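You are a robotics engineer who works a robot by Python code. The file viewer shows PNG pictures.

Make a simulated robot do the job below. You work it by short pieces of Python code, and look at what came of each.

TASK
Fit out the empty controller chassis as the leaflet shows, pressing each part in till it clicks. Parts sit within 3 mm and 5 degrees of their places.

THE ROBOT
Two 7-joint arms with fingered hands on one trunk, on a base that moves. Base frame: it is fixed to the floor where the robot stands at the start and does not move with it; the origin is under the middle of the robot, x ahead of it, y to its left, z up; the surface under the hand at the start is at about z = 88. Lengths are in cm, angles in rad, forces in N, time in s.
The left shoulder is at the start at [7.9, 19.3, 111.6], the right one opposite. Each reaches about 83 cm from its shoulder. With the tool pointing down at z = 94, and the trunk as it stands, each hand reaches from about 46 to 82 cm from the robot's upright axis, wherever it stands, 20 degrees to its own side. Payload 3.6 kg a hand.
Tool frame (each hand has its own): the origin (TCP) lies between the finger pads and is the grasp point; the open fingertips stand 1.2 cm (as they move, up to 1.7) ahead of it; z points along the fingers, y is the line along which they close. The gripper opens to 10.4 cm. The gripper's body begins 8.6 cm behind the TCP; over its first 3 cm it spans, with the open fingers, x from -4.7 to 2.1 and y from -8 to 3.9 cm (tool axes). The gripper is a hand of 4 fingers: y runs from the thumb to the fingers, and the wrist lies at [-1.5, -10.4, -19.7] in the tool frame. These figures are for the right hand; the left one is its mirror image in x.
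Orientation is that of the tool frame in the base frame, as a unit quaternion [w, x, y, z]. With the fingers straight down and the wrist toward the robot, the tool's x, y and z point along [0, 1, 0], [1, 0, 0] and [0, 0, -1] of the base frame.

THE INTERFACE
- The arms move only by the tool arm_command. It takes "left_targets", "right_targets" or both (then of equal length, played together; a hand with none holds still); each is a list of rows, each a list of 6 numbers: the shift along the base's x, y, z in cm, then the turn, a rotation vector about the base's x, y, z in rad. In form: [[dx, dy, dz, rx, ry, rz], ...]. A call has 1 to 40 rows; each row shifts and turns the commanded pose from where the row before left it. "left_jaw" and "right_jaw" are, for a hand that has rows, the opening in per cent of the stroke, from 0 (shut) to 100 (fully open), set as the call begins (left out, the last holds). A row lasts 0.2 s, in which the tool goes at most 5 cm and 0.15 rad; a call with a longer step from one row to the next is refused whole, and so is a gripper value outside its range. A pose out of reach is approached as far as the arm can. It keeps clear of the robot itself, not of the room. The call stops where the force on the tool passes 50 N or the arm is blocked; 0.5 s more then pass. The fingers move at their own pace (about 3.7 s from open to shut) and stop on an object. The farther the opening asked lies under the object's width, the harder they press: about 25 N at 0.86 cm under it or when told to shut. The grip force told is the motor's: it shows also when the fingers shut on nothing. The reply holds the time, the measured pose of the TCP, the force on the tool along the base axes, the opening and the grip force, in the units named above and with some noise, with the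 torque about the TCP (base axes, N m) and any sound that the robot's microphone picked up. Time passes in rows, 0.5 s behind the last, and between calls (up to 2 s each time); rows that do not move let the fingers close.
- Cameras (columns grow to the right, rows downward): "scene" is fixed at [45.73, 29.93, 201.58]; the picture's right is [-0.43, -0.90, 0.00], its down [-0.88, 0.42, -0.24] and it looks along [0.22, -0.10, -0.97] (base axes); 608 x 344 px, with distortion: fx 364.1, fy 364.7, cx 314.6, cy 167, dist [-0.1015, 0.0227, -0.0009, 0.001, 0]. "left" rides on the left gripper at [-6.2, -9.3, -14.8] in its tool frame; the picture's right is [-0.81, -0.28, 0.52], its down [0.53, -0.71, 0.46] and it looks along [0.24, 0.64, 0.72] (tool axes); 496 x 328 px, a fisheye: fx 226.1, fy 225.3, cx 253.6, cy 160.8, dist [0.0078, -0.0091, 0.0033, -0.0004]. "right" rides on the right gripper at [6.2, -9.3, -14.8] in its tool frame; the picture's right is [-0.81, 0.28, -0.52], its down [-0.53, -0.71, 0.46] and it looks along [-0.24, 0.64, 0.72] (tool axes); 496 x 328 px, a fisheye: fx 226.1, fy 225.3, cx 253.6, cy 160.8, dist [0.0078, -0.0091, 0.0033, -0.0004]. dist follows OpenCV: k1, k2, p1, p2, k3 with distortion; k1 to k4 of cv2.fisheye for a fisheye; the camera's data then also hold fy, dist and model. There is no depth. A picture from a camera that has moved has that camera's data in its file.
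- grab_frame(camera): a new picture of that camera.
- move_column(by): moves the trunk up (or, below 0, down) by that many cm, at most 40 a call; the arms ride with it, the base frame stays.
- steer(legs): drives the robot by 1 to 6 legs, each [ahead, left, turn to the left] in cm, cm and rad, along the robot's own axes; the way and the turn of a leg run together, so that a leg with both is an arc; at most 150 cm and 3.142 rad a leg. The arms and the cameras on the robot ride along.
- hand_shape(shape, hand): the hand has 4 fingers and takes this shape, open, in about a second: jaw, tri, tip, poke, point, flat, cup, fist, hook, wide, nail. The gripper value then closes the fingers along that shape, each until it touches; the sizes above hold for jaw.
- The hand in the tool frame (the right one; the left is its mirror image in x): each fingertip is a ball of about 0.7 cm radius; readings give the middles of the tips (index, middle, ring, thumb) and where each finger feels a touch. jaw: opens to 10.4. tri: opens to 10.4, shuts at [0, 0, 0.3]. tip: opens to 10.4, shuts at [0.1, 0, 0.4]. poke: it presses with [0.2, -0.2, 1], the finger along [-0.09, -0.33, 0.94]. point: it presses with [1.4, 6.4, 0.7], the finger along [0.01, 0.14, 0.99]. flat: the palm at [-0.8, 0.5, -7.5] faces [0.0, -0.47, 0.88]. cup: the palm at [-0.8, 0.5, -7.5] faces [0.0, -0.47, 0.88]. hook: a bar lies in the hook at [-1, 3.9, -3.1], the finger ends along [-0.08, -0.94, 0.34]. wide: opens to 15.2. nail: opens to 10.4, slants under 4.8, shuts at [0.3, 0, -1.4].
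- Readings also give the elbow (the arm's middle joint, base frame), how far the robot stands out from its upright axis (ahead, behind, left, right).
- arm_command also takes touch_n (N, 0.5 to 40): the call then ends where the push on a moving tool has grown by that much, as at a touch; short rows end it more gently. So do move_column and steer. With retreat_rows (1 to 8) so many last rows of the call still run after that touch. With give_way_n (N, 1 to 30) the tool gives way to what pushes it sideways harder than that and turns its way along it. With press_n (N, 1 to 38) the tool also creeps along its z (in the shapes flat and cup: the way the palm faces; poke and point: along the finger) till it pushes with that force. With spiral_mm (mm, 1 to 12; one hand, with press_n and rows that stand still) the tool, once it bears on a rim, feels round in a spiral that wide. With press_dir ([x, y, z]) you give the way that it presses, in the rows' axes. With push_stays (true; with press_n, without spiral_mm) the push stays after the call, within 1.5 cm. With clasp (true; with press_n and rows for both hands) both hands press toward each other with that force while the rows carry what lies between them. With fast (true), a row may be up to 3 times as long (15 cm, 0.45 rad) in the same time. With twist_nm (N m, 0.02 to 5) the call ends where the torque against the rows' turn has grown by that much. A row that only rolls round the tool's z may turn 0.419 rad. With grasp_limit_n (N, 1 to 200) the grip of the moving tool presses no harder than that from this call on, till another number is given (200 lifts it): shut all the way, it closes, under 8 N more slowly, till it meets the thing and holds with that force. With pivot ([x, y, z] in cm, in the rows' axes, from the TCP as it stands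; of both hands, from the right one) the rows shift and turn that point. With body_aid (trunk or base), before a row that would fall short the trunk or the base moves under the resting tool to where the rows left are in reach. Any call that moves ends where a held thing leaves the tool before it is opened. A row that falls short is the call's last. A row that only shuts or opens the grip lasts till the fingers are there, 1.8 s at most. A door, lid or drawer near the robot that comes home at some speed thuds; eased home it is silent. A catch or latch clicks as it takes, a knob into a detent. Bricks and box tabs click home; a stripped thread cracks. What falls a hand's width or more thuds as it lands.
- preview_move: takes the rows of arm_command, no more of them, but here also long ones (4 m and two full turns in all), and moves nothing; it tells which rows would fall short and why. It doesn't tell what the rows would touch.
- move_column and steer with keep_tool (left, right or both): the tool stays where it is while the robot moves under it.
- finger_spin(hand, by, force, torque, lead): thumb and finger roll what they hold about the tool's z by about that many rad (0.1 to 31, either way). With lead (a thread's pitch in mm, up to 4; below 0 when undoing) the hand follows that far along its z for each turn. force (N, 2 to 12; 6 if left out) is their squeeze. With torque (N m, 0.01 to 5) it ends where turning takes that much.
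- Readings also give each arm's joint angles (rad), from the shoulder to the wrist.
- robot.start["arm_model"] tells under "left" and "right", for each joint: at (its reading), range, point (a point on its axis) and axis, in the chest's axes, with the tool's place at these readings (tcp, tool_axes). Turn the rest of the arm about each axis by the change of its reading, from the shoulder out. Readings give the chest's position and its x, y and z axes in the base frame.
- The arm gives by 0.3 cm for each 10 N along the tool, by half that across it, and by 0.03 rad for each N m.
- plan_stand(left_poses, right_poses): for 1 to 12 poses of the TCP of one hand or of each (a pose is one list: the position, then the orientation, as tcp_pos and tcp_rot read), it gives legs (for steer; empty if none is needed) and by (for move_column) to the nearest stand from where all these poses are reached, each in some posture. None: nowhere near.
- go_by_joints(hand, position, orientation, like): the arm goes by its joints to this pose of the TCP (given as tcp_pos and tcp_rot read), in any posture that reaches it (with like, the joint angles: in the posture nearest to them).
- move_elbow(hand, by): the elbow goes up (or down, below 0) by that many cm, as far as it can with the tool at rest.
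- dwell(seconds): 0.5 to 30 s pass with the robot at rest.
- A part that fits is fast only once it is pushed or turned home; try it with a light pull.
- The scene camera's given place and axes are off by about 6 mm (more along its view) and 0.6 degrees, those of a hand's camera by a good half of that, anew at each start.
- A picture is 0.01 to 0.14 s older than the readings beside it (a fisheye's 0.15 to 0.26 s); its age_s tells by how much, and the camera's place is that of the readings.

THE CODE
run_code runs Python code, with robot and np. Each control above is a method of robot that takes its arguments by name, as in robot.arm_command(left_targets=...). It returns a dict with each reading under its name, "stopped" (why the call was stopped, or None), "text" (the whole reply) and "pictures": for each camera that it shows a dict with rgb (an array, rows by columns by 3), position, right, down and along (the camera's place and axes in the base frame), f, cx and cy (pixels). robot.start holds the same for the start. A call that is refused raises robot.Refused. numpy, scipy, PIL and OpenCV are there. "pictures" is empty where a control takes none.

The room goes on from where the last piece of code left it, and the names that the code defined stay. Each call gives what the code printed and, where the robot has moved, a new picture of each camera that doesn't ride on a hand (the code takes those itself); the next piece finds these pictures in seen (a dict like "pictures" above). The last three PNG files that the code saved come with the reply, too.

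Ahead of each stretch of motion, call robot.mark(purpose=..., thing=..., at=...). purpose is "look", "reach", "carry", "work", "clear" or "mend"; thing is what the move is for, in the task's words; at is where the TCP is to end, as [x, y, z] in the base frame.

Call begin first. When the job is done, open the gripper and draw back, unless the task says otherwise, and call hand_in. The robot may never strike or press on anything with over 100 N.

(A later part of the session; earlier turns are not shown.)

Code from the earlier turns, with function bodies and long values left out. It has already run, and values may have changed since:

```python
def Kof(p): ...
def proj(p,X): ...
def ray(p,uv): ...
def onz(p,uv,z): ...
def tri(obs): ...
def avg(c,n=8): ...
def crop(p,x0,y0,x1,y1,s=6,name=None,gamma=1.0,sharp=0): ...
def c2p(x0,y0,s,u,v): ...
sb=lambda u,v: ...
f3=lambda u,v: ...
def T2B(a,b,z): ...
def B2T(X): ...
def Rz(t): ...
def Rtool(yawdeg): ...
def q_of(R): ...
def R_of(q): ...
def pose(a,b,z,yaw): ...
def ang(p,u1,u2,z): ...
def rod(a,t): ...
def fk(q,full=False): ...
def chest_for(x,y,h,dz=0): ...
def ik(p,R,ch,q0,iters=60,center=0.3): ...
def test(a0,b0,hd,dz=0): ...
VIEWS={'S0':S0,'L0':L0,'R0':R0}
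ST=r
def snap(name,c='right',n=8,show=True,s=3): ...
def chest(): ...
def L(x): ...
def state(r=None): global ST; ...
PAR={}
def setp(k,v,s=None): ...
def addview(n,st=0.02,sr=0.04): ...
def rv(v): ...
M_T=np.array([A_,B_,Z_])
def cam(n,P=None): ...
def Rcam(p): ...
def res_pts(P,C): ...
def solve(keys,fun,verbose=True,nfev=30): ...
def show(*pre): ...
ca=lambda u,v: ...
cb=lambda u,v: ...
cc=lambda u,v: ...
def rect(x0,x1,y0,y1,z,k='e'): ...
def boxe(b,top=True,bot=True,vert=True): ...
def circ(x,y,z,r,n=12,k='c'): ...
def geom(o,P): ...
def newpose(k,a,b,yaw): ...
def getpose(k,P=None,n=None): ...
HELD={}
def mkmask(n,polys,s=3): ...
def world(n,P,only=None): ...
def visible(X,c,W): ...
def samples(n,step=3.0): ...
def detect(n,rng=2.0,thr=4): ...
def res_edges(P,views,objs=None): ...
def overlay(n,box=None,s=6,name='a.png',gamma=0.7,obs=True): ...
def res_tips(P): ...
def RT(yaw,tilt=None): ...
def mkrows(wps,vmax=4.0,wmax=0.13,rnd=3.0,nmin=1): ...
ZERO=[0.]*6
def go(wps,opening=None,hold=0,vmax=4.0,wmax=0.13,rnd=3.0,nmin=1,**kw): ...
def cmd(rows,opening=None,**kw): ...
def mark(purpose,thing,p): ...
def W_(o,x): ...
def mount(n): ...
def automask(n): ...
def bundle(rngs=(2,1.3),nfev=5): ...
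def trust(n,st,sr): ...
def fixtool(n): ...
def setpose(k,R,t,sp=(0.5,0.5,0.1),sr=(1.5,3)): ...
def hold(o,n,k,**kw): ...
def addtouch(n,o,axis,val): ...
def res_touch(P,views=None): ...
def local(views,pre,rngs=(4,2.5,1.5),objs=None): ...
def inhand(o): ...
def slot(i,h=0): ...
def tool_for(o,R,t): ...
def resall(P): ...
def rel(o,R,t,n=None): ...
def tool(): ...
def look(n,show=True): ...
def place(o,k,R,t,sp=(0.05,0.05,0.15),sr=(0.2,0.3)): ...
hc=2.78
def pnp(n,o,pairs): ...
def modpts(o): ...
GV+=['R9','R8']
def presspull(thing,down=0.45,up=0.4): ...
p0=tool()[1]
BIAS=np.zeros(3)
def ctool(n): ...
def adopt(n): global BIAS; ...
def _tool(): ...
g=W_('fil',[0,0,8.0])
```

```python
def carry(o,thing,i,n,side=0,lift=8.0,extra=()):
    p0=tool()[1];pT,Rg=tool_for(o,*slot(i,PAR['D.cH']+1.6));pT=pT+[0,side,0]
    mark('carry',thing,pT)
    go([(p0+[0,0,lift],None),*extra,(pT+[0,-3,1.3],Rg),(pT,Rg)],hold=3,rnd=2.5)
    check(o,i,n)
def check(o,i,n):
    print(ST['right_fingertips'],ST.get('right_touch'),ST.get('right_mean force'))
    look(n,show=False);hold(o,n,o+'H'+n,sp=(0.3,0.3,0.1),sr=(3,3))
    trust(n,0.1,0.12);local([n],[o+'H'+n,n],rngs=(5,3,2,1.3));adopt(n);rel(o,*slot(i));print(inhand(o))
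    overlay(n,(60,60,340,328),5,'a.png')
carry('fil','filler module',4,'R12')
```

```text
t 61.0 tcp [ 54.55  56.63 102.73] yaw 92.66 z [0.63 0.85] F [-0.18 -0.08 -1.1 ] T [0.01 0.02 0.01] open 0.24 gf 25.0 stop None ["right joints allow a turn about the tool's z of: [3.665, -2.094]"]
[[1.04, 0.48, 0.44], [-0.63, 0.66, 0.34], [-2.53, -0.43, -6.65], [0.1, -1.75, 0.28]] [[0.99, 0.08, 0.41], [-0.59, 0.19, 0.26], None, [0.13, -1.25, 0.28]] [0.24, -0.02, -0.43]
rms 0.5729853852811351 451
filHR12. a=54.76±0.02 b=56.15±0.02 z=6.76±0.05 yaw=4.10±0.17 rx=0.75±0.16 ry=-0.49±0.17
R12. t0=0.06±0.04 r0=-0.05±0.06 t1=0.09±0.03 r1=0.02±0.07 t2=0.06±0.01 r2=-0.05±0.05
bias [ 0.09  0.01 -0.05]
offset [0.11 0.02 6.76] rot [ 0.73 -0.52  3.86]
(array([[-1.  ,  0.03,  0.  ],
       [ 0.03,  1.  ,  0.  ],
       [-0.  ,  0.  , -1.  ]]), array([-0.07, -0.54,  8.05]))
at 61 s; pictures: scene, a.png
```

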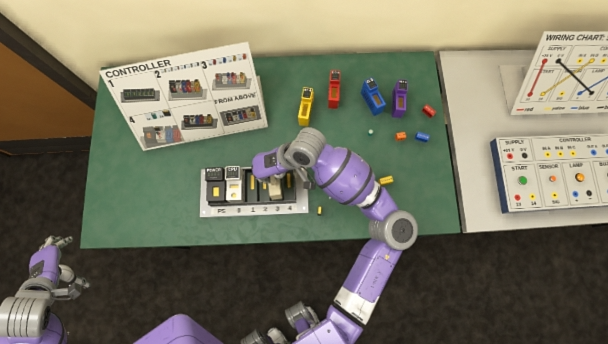

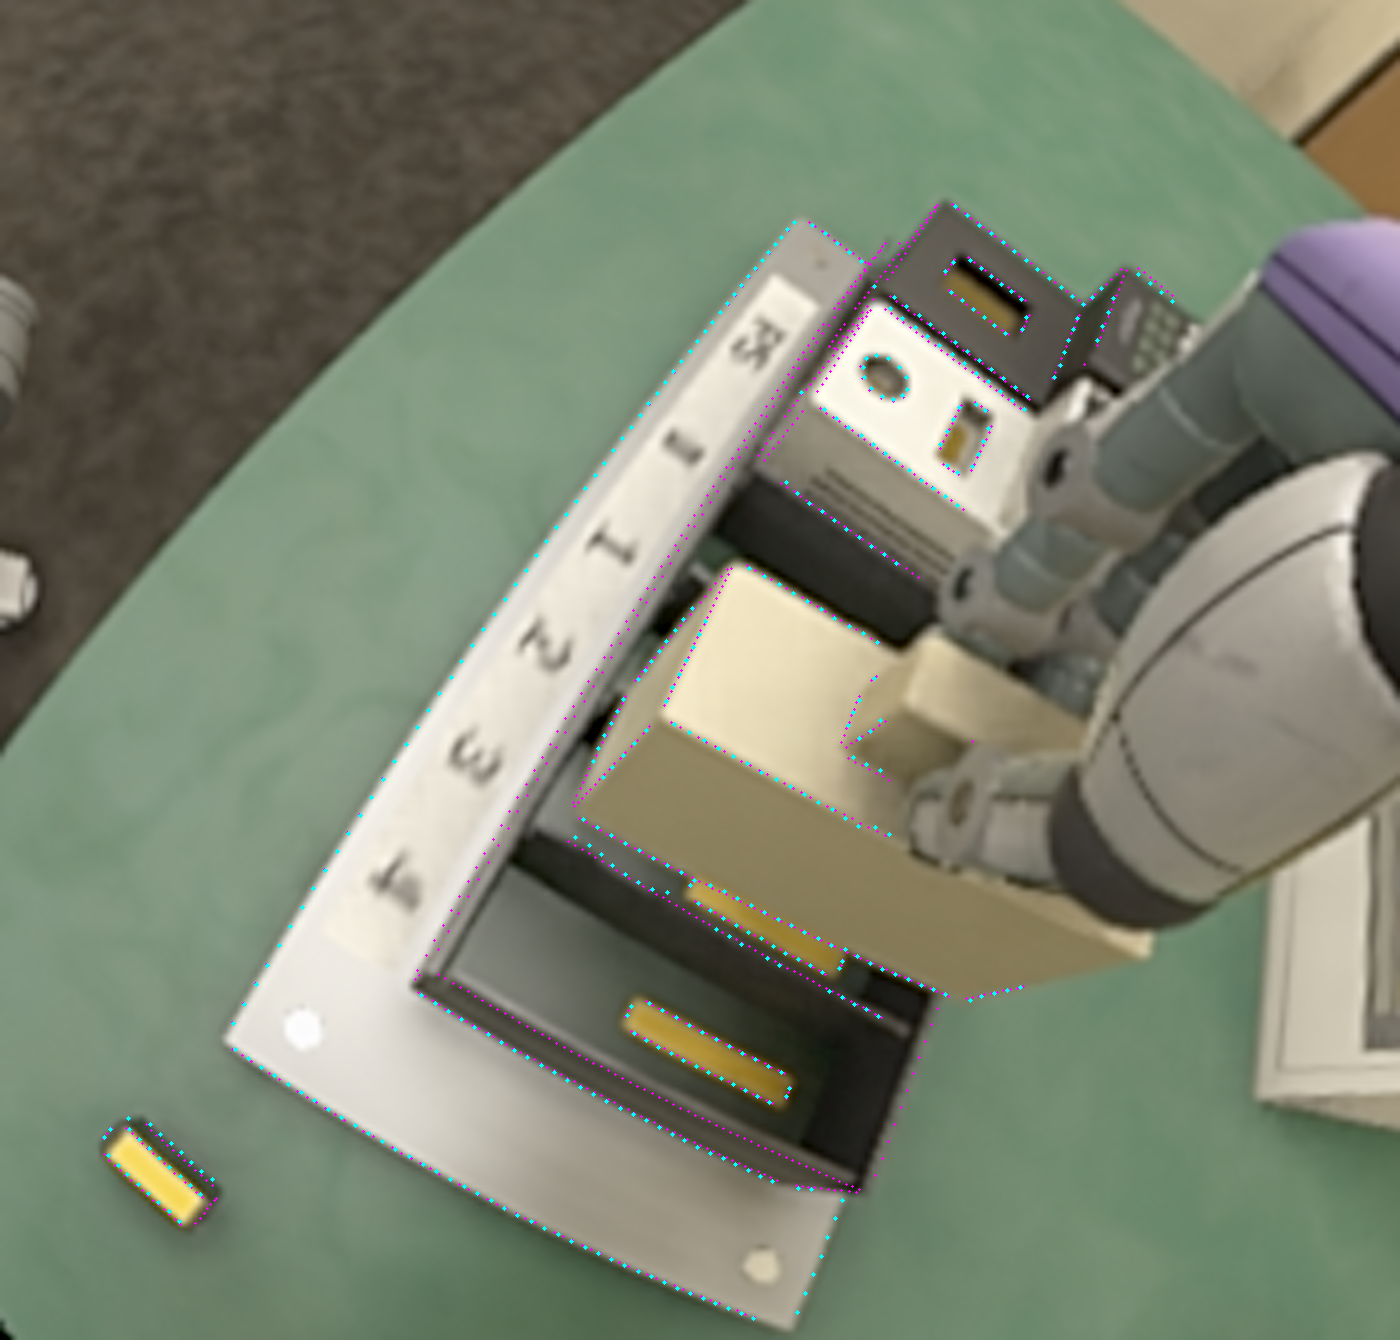

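```python
check('fil',4,'R13')
def insert(o,thing,i):
    p1,Rg=tool_for(o,*slot(i,5.8));p2,_=tool_for(o,*slot(i,1.0))
    mark('carry',thing,p2)
    go([(p1,Rg),(p2,Rg)],vmax=0.45,wmax=0.03,rnd=0.2,touch_n=9)
    rel(o,*slot(i));print(ST['right_fingertips'],ST.get('right_touch'))
    return 'snap' in ST['text'] or 'click' in ST['text']
if insert('fil','filler module',4):
    presspull('filler module',0.35,0.3);rel('fil',*slot(4))
```

```text
[[1.04, 0.48, 0.44], [-0.63, 0.66, 0.34], [-2.53, -0.43, -6.65], [0.1, -1.75, 0.28]] [[0.99, 0.08, 0.41], [-0.59, 0.19, 0.26], None, [0.13, -1.25, 0.28]] [0.24, -0.02, -0.43]
rms 0.5590110348657977 450
filHR13. a=54.76±0.02 b=56.15±0.02 z=6.76±0.05 yaw=4.10±0.17 rx=0.75±0.16 ry=-0.48±0.17
R13. t0=0.06±0.04 r0=-0.05±0.06 t1=0.08±0.03 r1=0.02±0.07 t2=0.06±0.01 r2=-0.05±0.05
bias [ 0.09  0.01 -0.05]
offset [0.11 0.02 6.76] rot [ 0.73 -0.51  3.86]
(array([[-1.  ,  0.03,  0.  ],
       [ 0.03,  1.  ,  0.  ],
       [-0.  ,  0.  , -1.  ]]), array([-0.07, -0.54,  8.05]))
t 64.4 tcp [54.64 56.73 97.31] yaw 88.68 z [0.48 0.56] F [ 1.9  -0.39  8.1 ] T [-0.09 -0.    0.01] open 0.28 gf 25.1 stop None ["right joints allow a turn about the tool's z of: [3.491, -2.443]", 'heard: snap']
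offset [0.21 0.15 1.35] rot [ 0.44 -0.56 -0.11]
[[0.89, 0.54, 0.48], [-0.79, 0.69, 0.39], [-2.53, -0.43, -6.65], [0.1, -1.75, 0.28]] [[0.89, 0.18, 0.49], [-0.76, 0.16, 0.42], None, [0.14, -1.18, 0.28]]
t 66.3 tcp [54.67 56.71 97.32] yaw 88.79 z [0.16 0.38] F [0.69 2.24 4.9 ] T [ 0.02 -0.04  0.  ] open 0.28 gf 25.0 stop None ["right joints allow a turn about the tool's z of: [3.665, -2.443]"]
mean [1.77, 1.28, 3.58] [[0.77, 0.19, 0.37], [-0.67, 0.19, 0.4], None, [0.01, -1.2, 0.28]]
offset [0.2  0.1  1.36] rot [ 0.27 -0.24  0.  ]
at 66 s; pictures: scene, a.png
```

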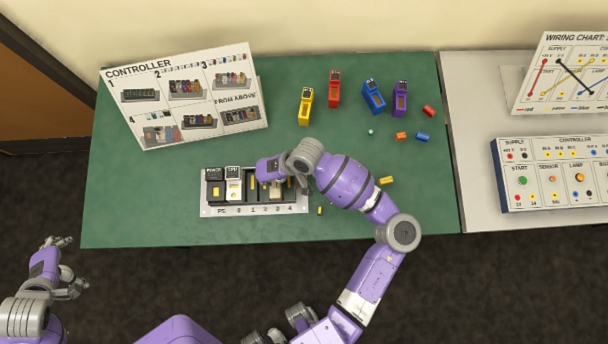

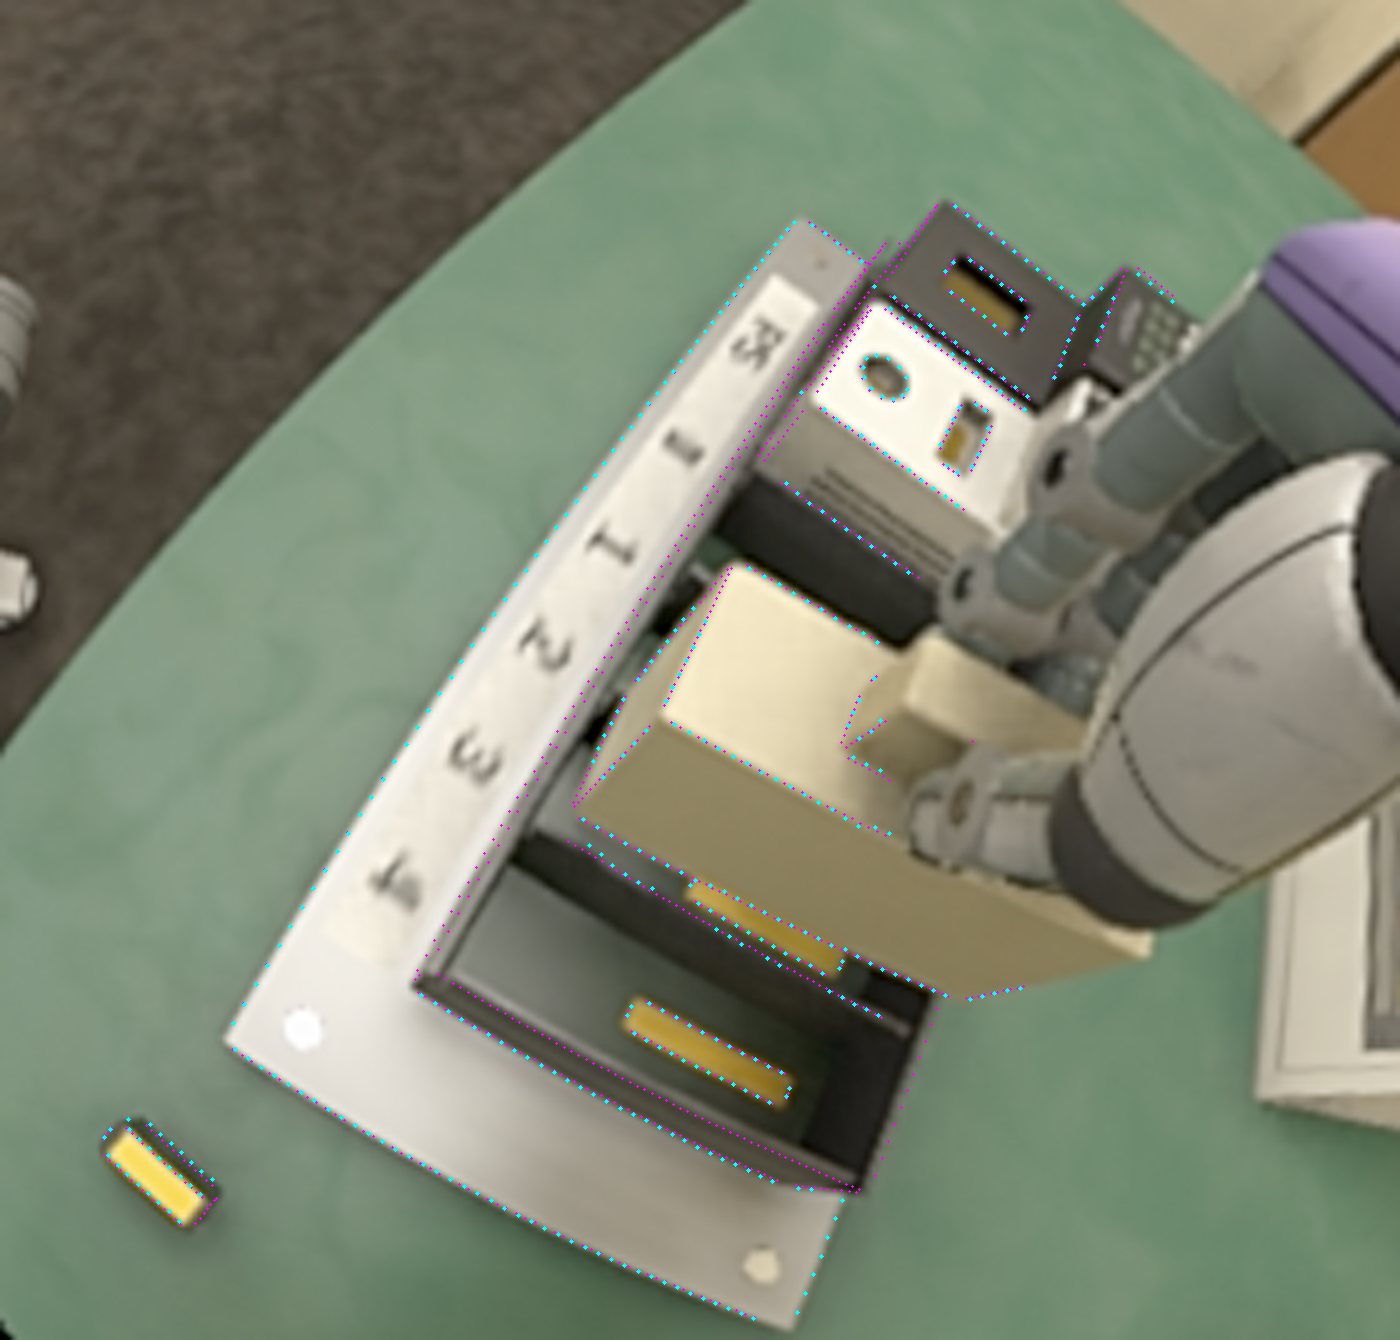

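```python
cmd([[0,0,0.21,0,0,0]]*2+[ZERO]*3);print(ST.get('right_mean force'));rel('fil',*slot(4))
```

```text
t 67.4 tcp [54.66 56.72 97.36] yaw 88.68 z [0.05 0.36] F [ 2.74  0.72 -3.8 ] T [0.03 0.02 0.  ] open 0.29 gf 25.0 stop None ["right joints allow a turn about the tool's z of: [3.665, -2.443]"]
[2.75, -0.05, -3.48]
offset [0.17 0.11 1.4 ] rot [ 0.25 -0.13 -0.11]
at 67 s; pictures: scene
```

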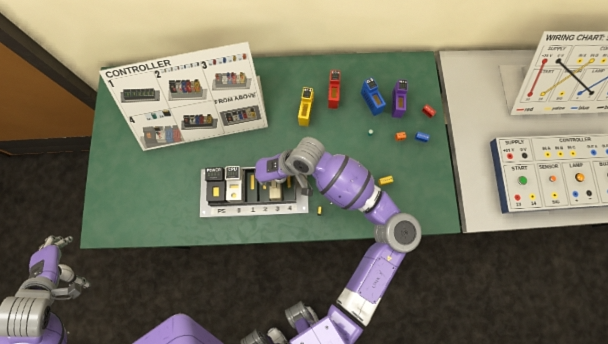

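```python
place('fil','fil1',*slot(4,1.6))
p0=tool()[1]
mark('clear','filler module',p0+[0,0,5])
cmd([ZERO],opening=3.0)
g=W_('blue',[hc,0,13.0]);print(g)
mark('reach','blue module',g)
go([(p0+[0,0,5],None),(g-[10.5,-8,0],RT(PAR['blue0.yaw']))],rnd=2.5,opening=5.6)
state(robot.steer(legs=[[5.1,-12.2,0]]));print(ST['right_fingertips'],ST['robot x, y, heading'])
state(robot.dwell(seconds=0.5))
look('R14',show=False);trust('R14',0.1,0.1);local(['R14'],['R14'],rngs=(3,2));GV+=['R14','R12'];bundle((1.5,));show('blue0.','R14.','D.');adopt('R14')
overlay('R14',None,3,'a.png')
```

```text
t 69.4 tcp [54.7  56.66 97.43] yaw 88.68 z [0.05 0.36] F [-0.1 -0.8 -0.8] T [0.01 0.02 0.02] open 2.97 gf 0.1 stop None ["right joints allow a turn about the tool's z of: [3.665, -2.443]"]
[ 84.97  25.12 100.86]
t 72.5 tcp [ 74.34  33.09 101.19] yaw 23.78 z [-0.4  -0.09] F [-0.26  0.11 -0.7 ] T [-0.01 -0.    0.03] open 5.49 gf 0.1 stop None ["right joints allow a turn about the tool's z of: [1.745, -0.349]"]
t 74.5 tcp [ 84.99  24.95 101.1 ] yaw 23.94 z [-0.19 -0.17] F [0.21 0.52 0.  ] T [ 0.01 -0.05 -0.02] open 5.49 gf 0.0 stop None []
[[0.88, 3.51, 0.36], [-0.91, 3.49, 0.39], [-2.48, -0.69, -5.58], [0.03, -3.58, 0.33]] [24.59, 41.84, 0.131]
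t 75.0 tcp [ 85.01  24.95 101.11] yaw 23.94 z [-0.19 -0.17] F [0.28 0.88 0.1 ] T [-0.    0.01 -0.03] open 5.49 gf 0.0 stop None []
rms 0.8144657924566788 651
R14. t0=0.06±0.02 r0=-0.05±0.05 t1=-0.02±0.02 r1=0.08±0.05 t2=0.03±0.01 r2=0.00±0.02
rms 0.5794031073467532 7597
blue0. a=82.38±0.05 b=23.99±0.04 yaw=23.82±0.10
R14. t0=0.03±0.04 r0=0.01±0.06 t1=-0.02±0.04 r1=0.05±0.06 t2=0.03±0.03 r2=-0.01±0.05
D. zt=87.86±0.10 L=9.46±0.01 H=6.50±0.01 HH=8.98±0.01 hx0=0.94±0.01 hx1=4.69±0.01 hin=0.17±0.00 Wps=5.42±0.01 Wcpu=4.45±0.01 Wio=3.19±0.01 sx=-1.99±0.01 sLio=4.04±0.02 sWio=1.81±0.01 sxps=-1.96±0.01 sLps=2.86±0.01 sWps=1.87±0.01 cx=-0.72±0.01 cL=1.03±0.01 cW=2.63±0.02 bx=-3.42±0.01 br=0.72±0.01 fH=6.49±0.03 fhL=3.78±0.03 fhW=1.31±0.02 fHH=8.86±0.03 pL=3.88±0.03 pW=1.81±0.02 pH=2.58±0.03 oL=2.73±0.10 oW=1.87±0.06 oH=2.61±0.08 kL=2.51±0.02 kW=0.82±0.01 kH=2.92±0.02 btr=0.62±0.01 btH=2.31±0.02 plx0=-8.47±0.01 plx1=6.95±0.02 plY=16.98±0.01 plH=0.50±0.02 cX=5.33±0.01 cY=13.31±0.01 cH=5.12±0.02 wt=0.30±0.50 d1=7.10±0.01 d2=2.08±0.01 dp=3.79±0.00 fz=1.55±0.04 g0=10.10±0.03 g1=4.58±0.02 g2=0.17±0.01 gx0=-0.52±0.02 gx1=4.03±0.03 gw=0.43±0.00
bias [ 0.04  0.01 -0.01]
at 75 s; pictures: scene, a.png
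```

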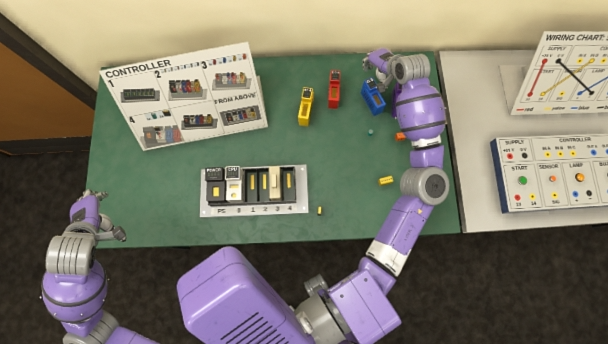

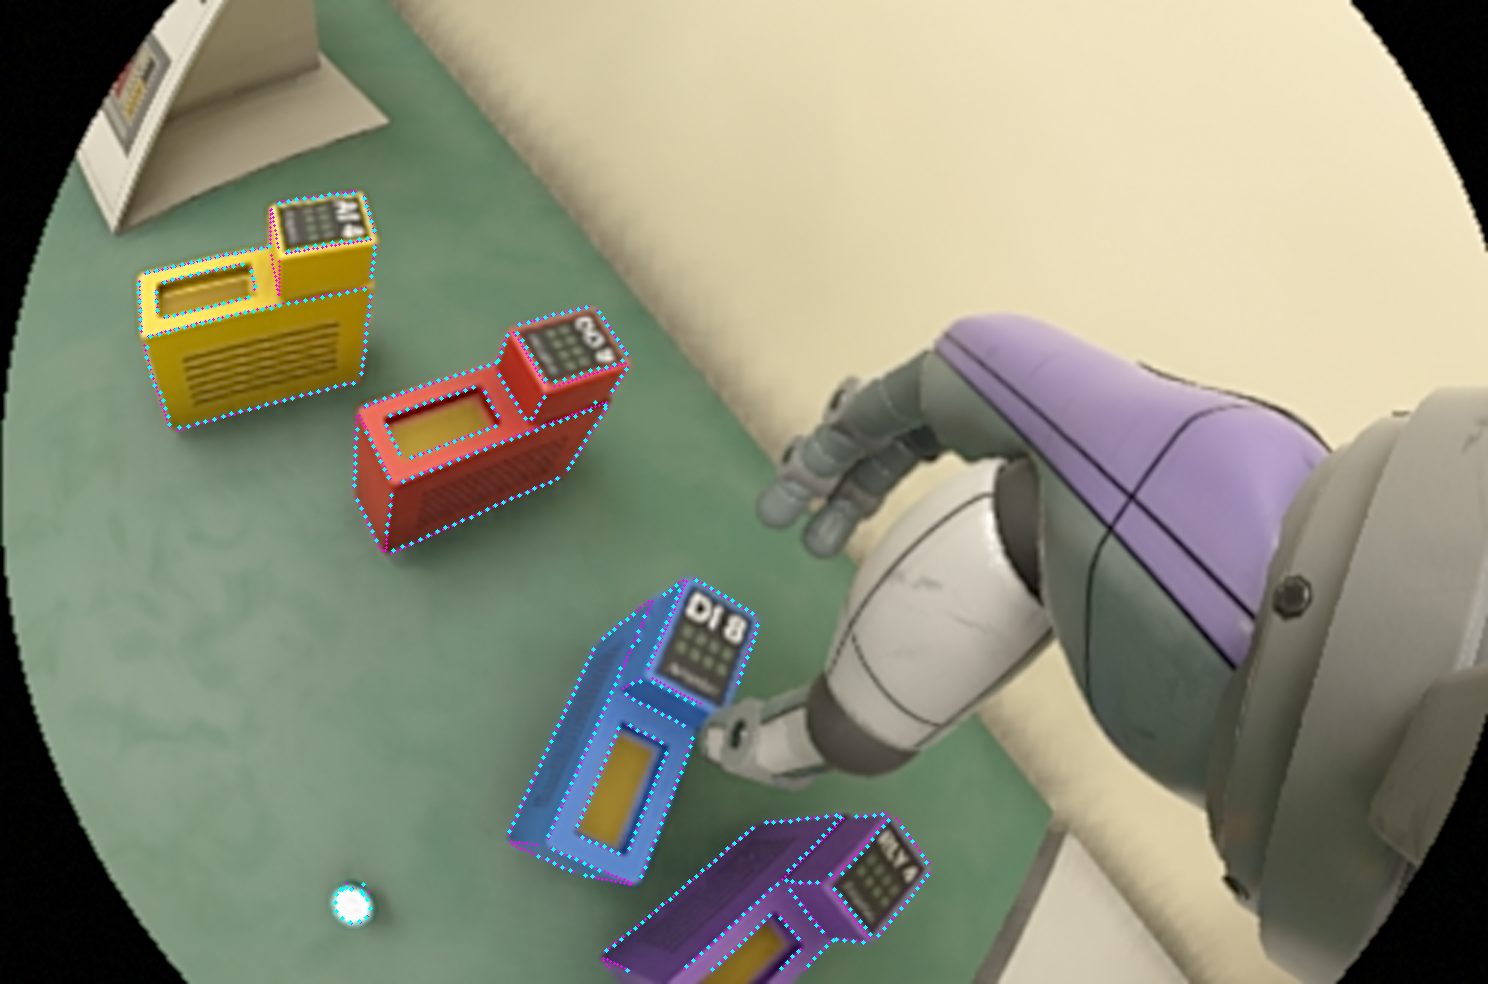

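```python
def griphead(o,thing,n):
    g=W_(o,[hc,0,8.05]);mark('reach',thing,g)
    go([(g,RT(PAR[o+'0.yaw']))],vmax=2.5)
    cmd([ZERO]*3,opening=0,grasp_limit_n=18)
    print(ST['right_fingertips'],ST.get('right_touch'),ST.get('right_mean force'))
    look(n,show=False);hold(o,n,o+'H',sp=(0.5,0.5,0.1),sr=(3,5));trust(n,0.1,0.1)
    local([n],[o+'H',n],rngs=(6,4,2,1.3));adopt(n);print(inhand(o));overlay(n,(100,80,340,320),6)
griphead('blue','blue module','R15')
```

```text
t 76.3 tcp [85.   25.09 95.97] yaw 23.94 z [ 0.17 -0.19] F [ 0.58 -0.08 -0.1 ] T [-0.02  0.    0.  ] open 5.49 gf 0.0 stop None ["right joints allow a turn about the tool's z of: [1.92, -0.349]"]
t 78.1 tcp [85.02 25.09 95.98] yaw 23.94 z [ 0.17 -0.19] F [-0.31 -0.56 -0.4 ] T [ 0.01 -0.03  0.03] open 3.27 gf 18.0 stop None ["right joints allow a turn about the tool's z of: [1.92, -0.349]"]
[[0.75, 2.29, 0.35], [-0.92, 2.31, 0.41], [-2.51, -0.67, -6.05], [0.0, -2.51, 0.29]] [[0.86, 1.93, 0.35], [-0.92, 1.89, 0.39], None, [0.04, -2.04, 0.37]] [-0.03, 0.07, 0.1]
rms 0.726713821400519 721
blueH. a=82.33±0.02 b=23.94±0.01 z=0.02±0.04 yaw=23.68±0.11 rx=-0.08±0.11 ry=0.08±0.15
R15. t0=-0.11±0.01 r0=0.07±0.05 t1=-0.03±0.02 r1=0.07±0.04 t2=-0.04±0.01 r2=0.01±0.02
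bias [-0.1   0.09 -0.03]
(array([[-0.,  1., -0.],
       [ 1.,  0.,  0.],
       [ 0., -0., -1.]]), array([ 0.04, -2.91,  8.08]))
at 78 s; pictures: scene, a.png
```

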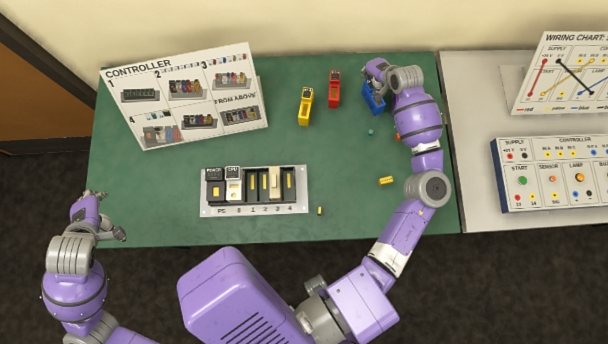

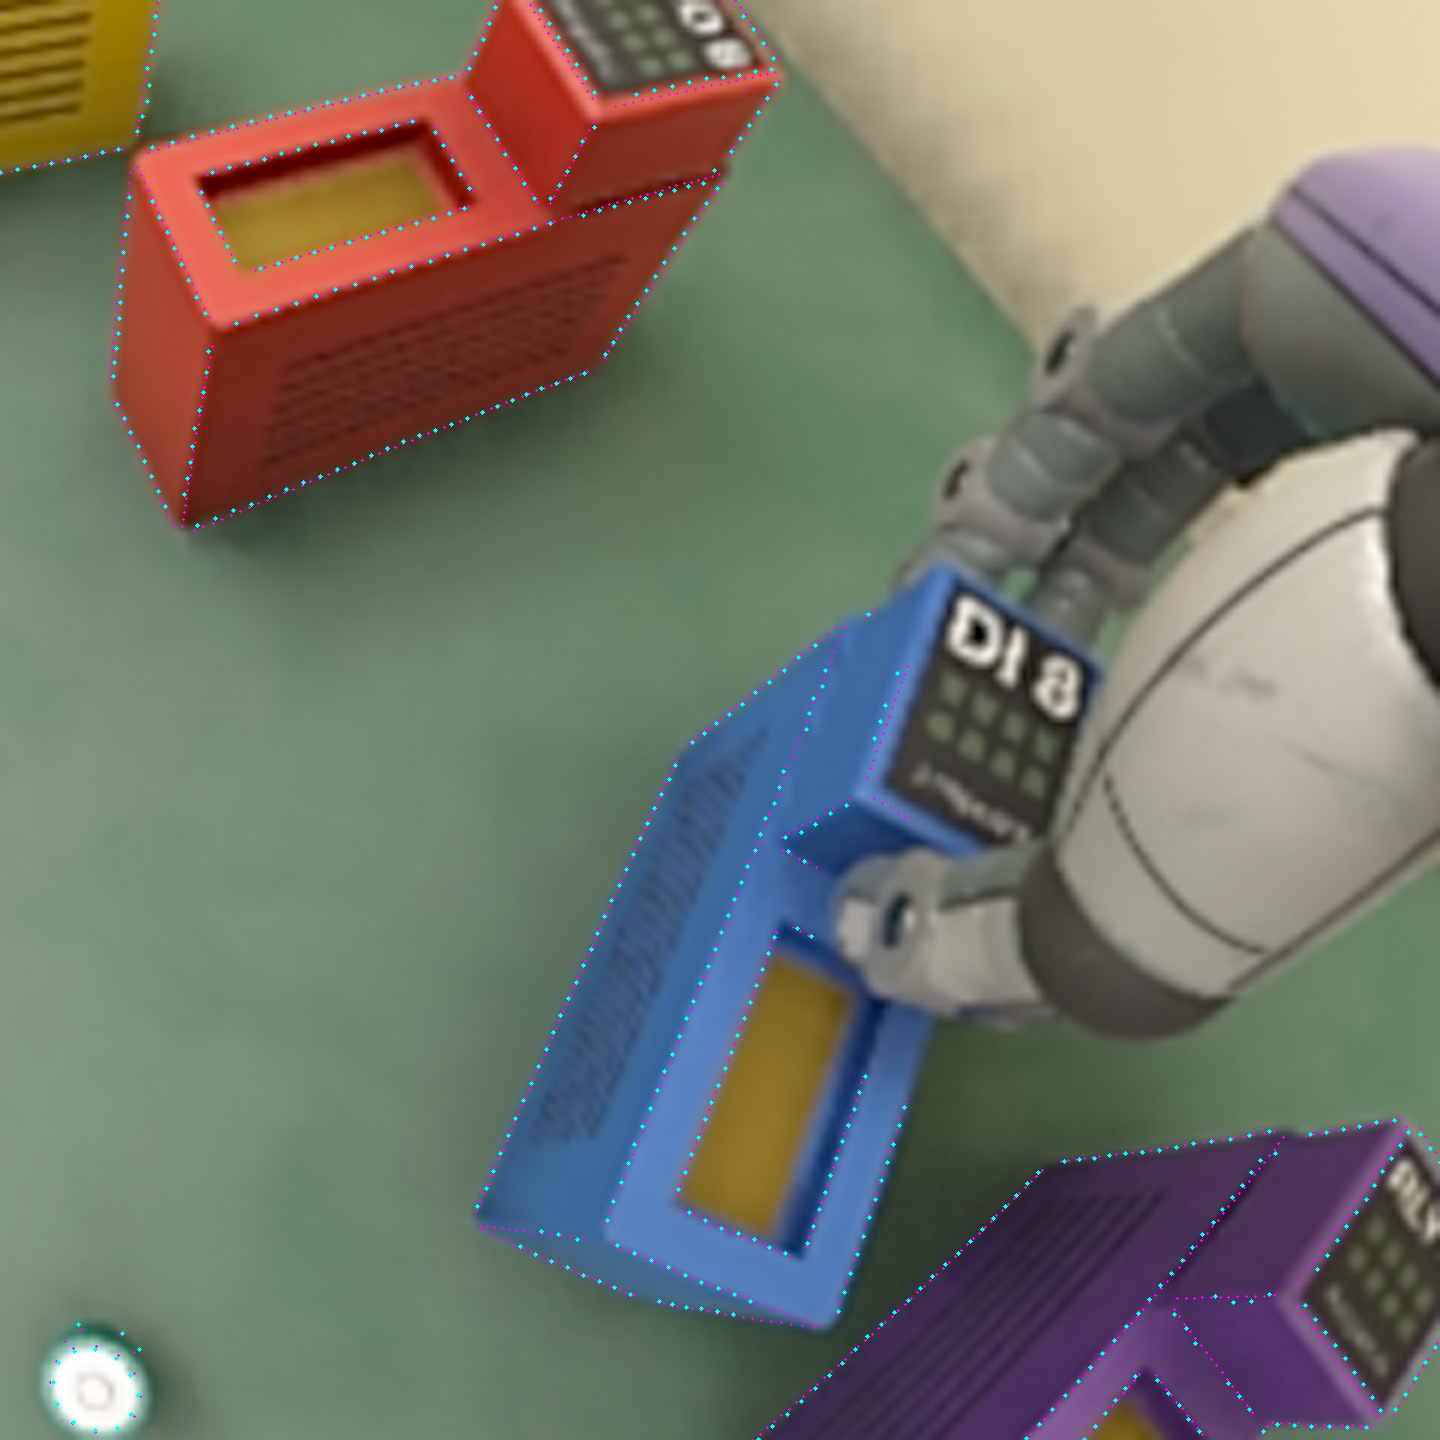

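```python
def carry(o,thing,i,n,side=0,h=6.7,top=12.8,lift=9):
    p0=tool()[1];pT,Rg=tool_for(o,*slot(i,h));pT=pT+[0,side,0];pU=pT+[0,0,top-h];p1=p0+[0,0,lift]
    pm=(p1+pU)/2;pm[2]=pU[2]+0.5
    wps=[(p1,None),(pm,Rg),(pU,Rg),(pT,Rg)]
    tx=robot.preview_move(right_targets=mkrows(wps,rnd=2.0))['text'];assert tx.startswith('every row is in reach'),tx
    mark('carry',thing,pT)
    go(wps,hold=3,rnd=2.0)
    check(o,i,n)
carry('blue','blue module',2,'R16',side=-0.8)
```

```text
t 82.4 tcp [ 57.47  62.83 102.8 ] yaw 0.53 z [ 0.13 -0.22] F [ 0.43 -0.25 -2.6 ] T [ 0.02 -0.05 -0.01] open 3.08 gf 17.9 stop None ["right joints allow a turn about the tool's z of: [1.92, -4.189]"]
[[0.86, 2.37, 0.48], [-0.92, 2.31, 0.41], [-2.5, -0.48, -6.59], [-0.2, -2.52, 0.3]] [[0.92, 1.92, 0.41], [-0.91, 1.92, 0.38], None, [-0.12, -1.97, 0.34]] [0.0, 0.14, -1.53]
rms 0.6606194089121424 663
blueHR16. a=54.69±0.01 b=62.92±0.01 z=6.89±0.04 yaw=0.12±0.11 rx=0.16±0.11 ry=0.20±0.15
R16. t0=-0.03±0.02 r0=0.10±0.05 t1=-0.13±0.02 r1=0.23±0.04 t2=0.10±0.01 r2=0.13±0.03
bias [ 0.11  0.11 -0.07]
offset [ 0.07 -0.78  6.89] rot [ 0.16  0.2  -0.1 ]
(array([[-0.01,  1.  , -0.  ],
       [ 1.  ,  0.01,  0.  ],
       [ 0.  , -0.  , -1.  ]]), array([ 0.05, -2.93,  8.04]))
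at 82 s; pictures: scene, a.png
```

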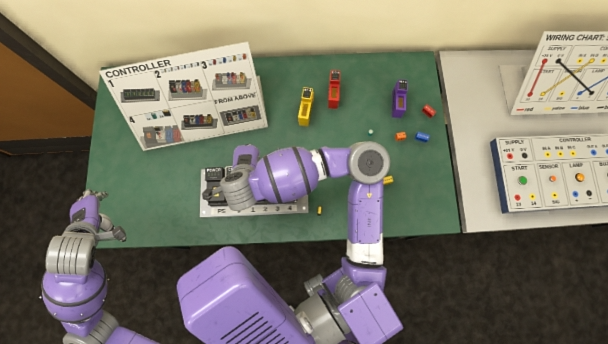

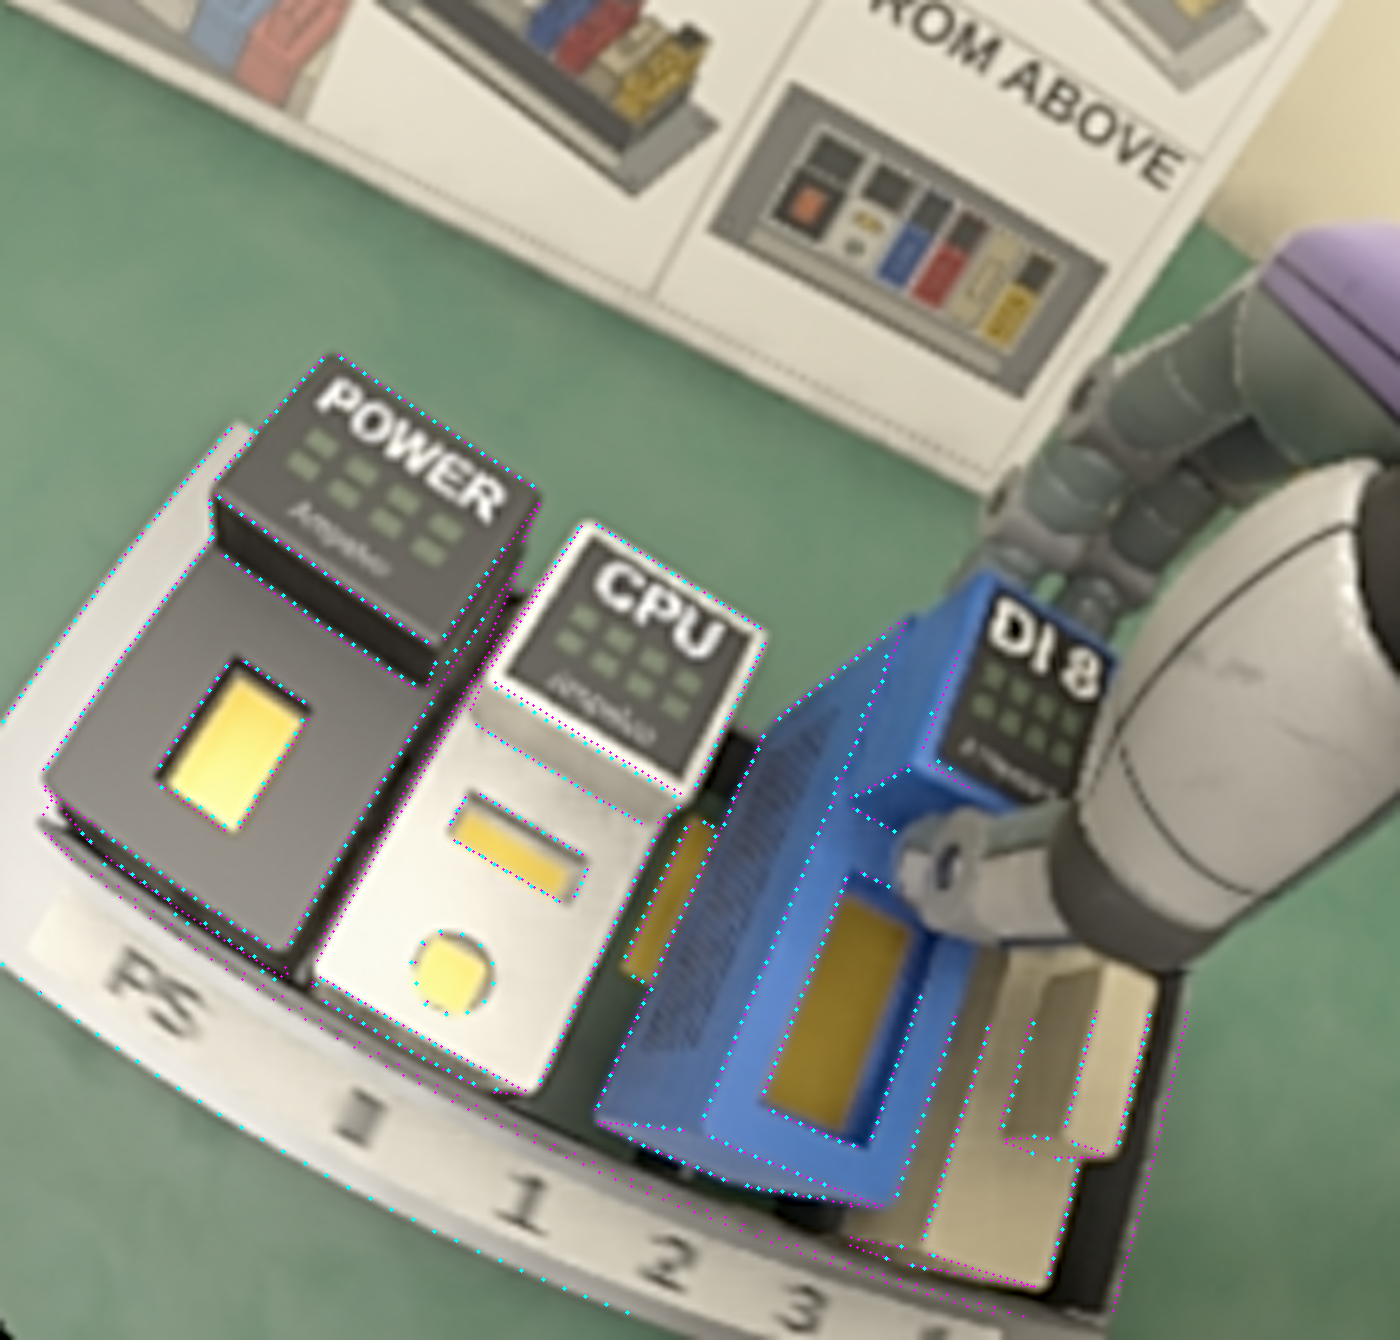

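```python
def presspull(thing,push=7,pull=6,k=17.):
    mark('work',thing,tool()[1]);F=ST['right_force'][2]
    down=max(0,(push-F)/k);rows=[[0,0,-down/2,0,0,0]]*2+[ZERO] if down>0.12 else []
    up=(F+pull)/k+(down if rows else 0)
    cmd(rows+[[0,0,up/3,0,0,0]]*3+[ZERO]*3);print('mean',ST.get('right_mean force'),ST.get('right_touch'))
if insert('blue','blue module',2):
    presspull('blue module');rel('blue',*slot(2))
```

```text
t 86.1 tcp [57.51 63.75 97.55] yaw 0.53 z [ 0.13 -0.22] F [0.41 0.82 1.9 ] T [ 0.02 -0.02 -0.01] open 3.14 gf 17.8 stop stopped in row 16 (right hand): the force on the tool changed by as much as was asked; the commanded pose now lies on the row's line, as far along as the tool got ["right joints allow a turn about the tool's z of: [1.745, -4.363]", 'heard: snap', "stopped in row 16 (right hand): the force on the tool changed by as much as was asked; the commanded pose now lies on the row's line, as far along as the tool got"]
offset [0.08 0.14 1.57] rot [ 0.02  0.09 -0.16]
[[0.86, 2.37, 0.48], [-0.92, 2.31, 0.41], [-2.5, -0.48, -6.59], [0.02, -2.51, 0.23]] [[0.88, 1.86, 0.46], [-0.87, 1.93, 0.39], None, [0.02, -1.95, 0.33]]
t 88.0 tcp [57.26 63.77 97.73] yaw 0.53 z [ 0.13 -0.22] F [ 3.51  0.17 -4.9 ] T [ 0.01 -0.09 -0.01] open 3.11 gf 18.2 stop None ["right joints allow a turn about the tool's z of: [1.745, -4.189]"]
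mean [2.79, -0.65, -5.49] [[0.92, 1.95, 0.37], [-0.82, 1.82, 0.38], None, [0.0, -1.99, 0.26]]
offset [-0.17  0.16  1.75] rot [ 0.02  0.09 -0.16]
at 88 s; pictures: scene
```

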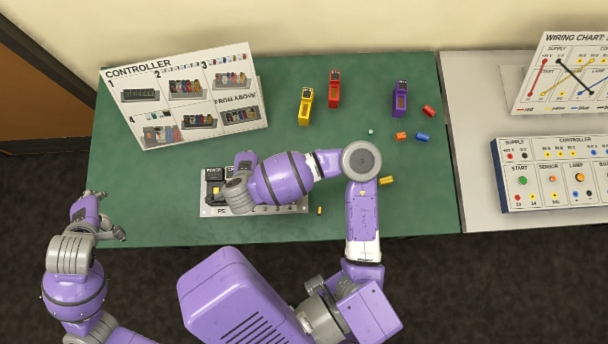

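```python
def tohead(o,thing,n,prev):
    p0=tool()[1]
    mark('clear',prev,p0+[0,0,5])
    cmd([ZERO],opening=5.5)
    g=W_(o,[hc,0,12.0]);mark('reach',thing,g)
    go([(p0+[0,0,5],None),(g+[-1.5,1.5,2.3],RT(PAR[o+'0.yaw'])),(g,None)],rnd=2.5,hold=2)
    print(ST['right_fingertips'])
    look(n,show=False);trust(n,0.1,0.1);local([n],[n],rngs=(3,2));adopt(n);overlay(n,None,3,'b.png')
place('blue','blue1',*slot(2,1.6))
tohead('red','red module','R17','blue module')
```

```text
t 90.6 tcp [57.3  63.78 97.7 ] yaw 0.53 z [ 0.03 -0.16] F [ 0.75 -0.23  0.2 ] T [-0.03 -0.02  0.  ] open 5.5 gf 0.0 stop None ["right joints allow a turn about the tool's z of: [1.745, -4.189]"]
t 94.1 tcp [ 88.2   36.04 100.31] yaw -5.76 z [ 0.41 -0.02] F [ 0.17 -0.15 -0.3 ] T [-0.01 -0.    0.02] open 5.56 gf 0.1 stop None ["right joints allow a turn about the tool's z of: [0.873, -0.873]"]
[[0.89, 3.39, 0.48], [-0.94, 3.45, 0.42], [-2.5, -0.68, -5.49], [-0.06, -3.54, 0.24]]
rms 0.8893678683793432 448
R17. t0=0.01±0.02 r0=0.08±0.06 t1=-0.00±0.02 r1=0.02±0.04 t2=0.06±0.02 r2=0.10±0.03
bias [ 0.02 -0.04 -0.05]
at 94 s; pictures: scene, b.png
```

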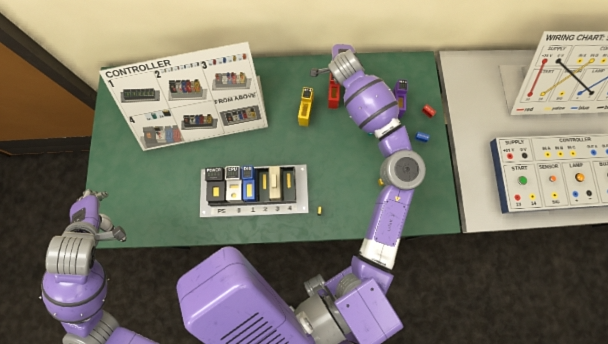

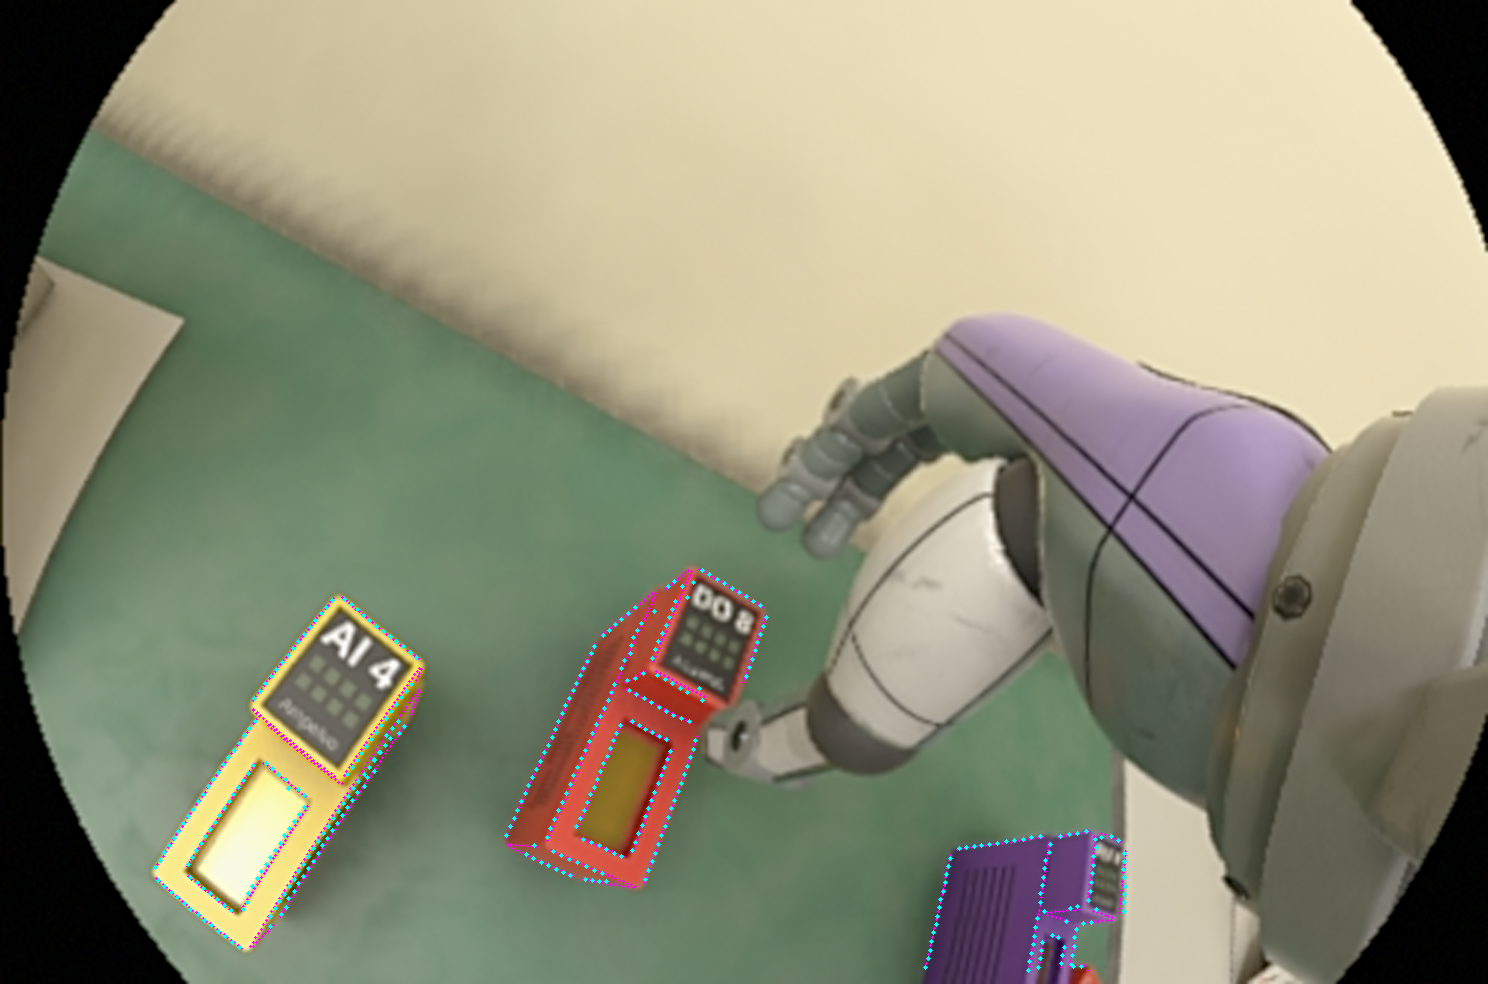

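```python
griphead('red','red module','R18')
T=ST.get('right_touch');ok=T and all(T[i] is not None for i in (0,1,3)) and abs(PAR['redH.yaw']-PAR['red0.yaw'])<4
if ok: carry('red','red module',3,'R19',h=11.6,top=13,lift=10.5)
```

```text
t 95.4 tcp [88.33 36.58 96.01] yaw -6.27 z [0. 0.] F [-0.02 -0.98  0.  ] T [-0.    0.01 -0.02] open 5.56 gf 0.1 stop None ["right joints allow a turn about the tool's z of: [0.873, -0.873]"]
t 97.4 tcp [88.33 36.59 95.99] yaw -6.27 z [0. 0.] F [-0.25  0.33  0.5 ] T [ 0.06  0.01 -0.02] open 3.12 gf 18.0 stop None ["right joints allow a turn about the tool's z of: [0.873, -0.873]"]
[[0.85, 2.21, 0.34], [-0.83, 2.23, 0.36], [-2.52, -0.65, -6.29], [0.08, -2.59, 0.29]] [[0.92, 1.82, 0.38], [-0.85, 1.79, 0.38], None, [0.05, -2.15, 0.3]] [0.08, -0.06, -0.1]
rms 0.5417245666487139 346
redH. a=85.30±0.02 b=36.63±0.01 z=0.06±0.04 yaw=-6.23±0.12 rx=-0.28±0.11 ry=0.07±0.17
R18. t0=-0.13±0.02 r0=0.06±0.08 t1=-0.11±0.02 r1=-0.10±0.05 t2=-0.01±0.02 r2=0.06±0.05
bias [0.04 0.13 0.  ]
(array([[ 0.,  1.,  0.],
       [ 1., -0.,  0.],
       [ 0.,  0., -1.]]), array([-0.17, -3.01,  8.02]))
t 101.2 tcp [ 57.57  60.   107.4 ] yaw 0.37 z [0.09 0.35] F [ 0.18 -0.68 -1.6 ] T [-0.   -0.04 -0.02] open 3.01 gf 18.4 stop None ["right joints allow a turn about the tool's z of: [1.92, -4.014]"]
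[[0.85, 2.21, 0.34], [-0.8, 2.24, 0.44], [-2.52, -0.39, -6.53], [-0.14, -2.6, 0.27]] [[0.93, 1.57, 0.4], [-0.91, 1.76, 0.39], None, [-0.12, -2.13, 0.32]] [-0.03, -0.4, -1.26]
rms 0.6643588973592222 639
redHR19. a=54.76±0.02 b=59.79±0.01 z=11.51±0.04 yaw=1.64±0.11 rx=-0.22±0.11 ry=-0.75±0.17
R19. t0=-0.01±0.02 r0=0.12±0.05 t1=-0.07±0.03 r1=-0.00±0.03 t2=0.04±0.02 r2=0.15±0.03
bias [ 0.04  0.01 -0.01]
offset [ 0.12 -0.12 11.51] rot [-0.23 -0.75  1.42]
(array([[ 0.02,  1.  ,  0.01],
       [ 1.  , -0.02, -0.01],
       [-0.01,  0.01, -1.  ]]), array([-0.27, -2.95,  8.05]))
at 101 s; pictures: scene, a.png
```

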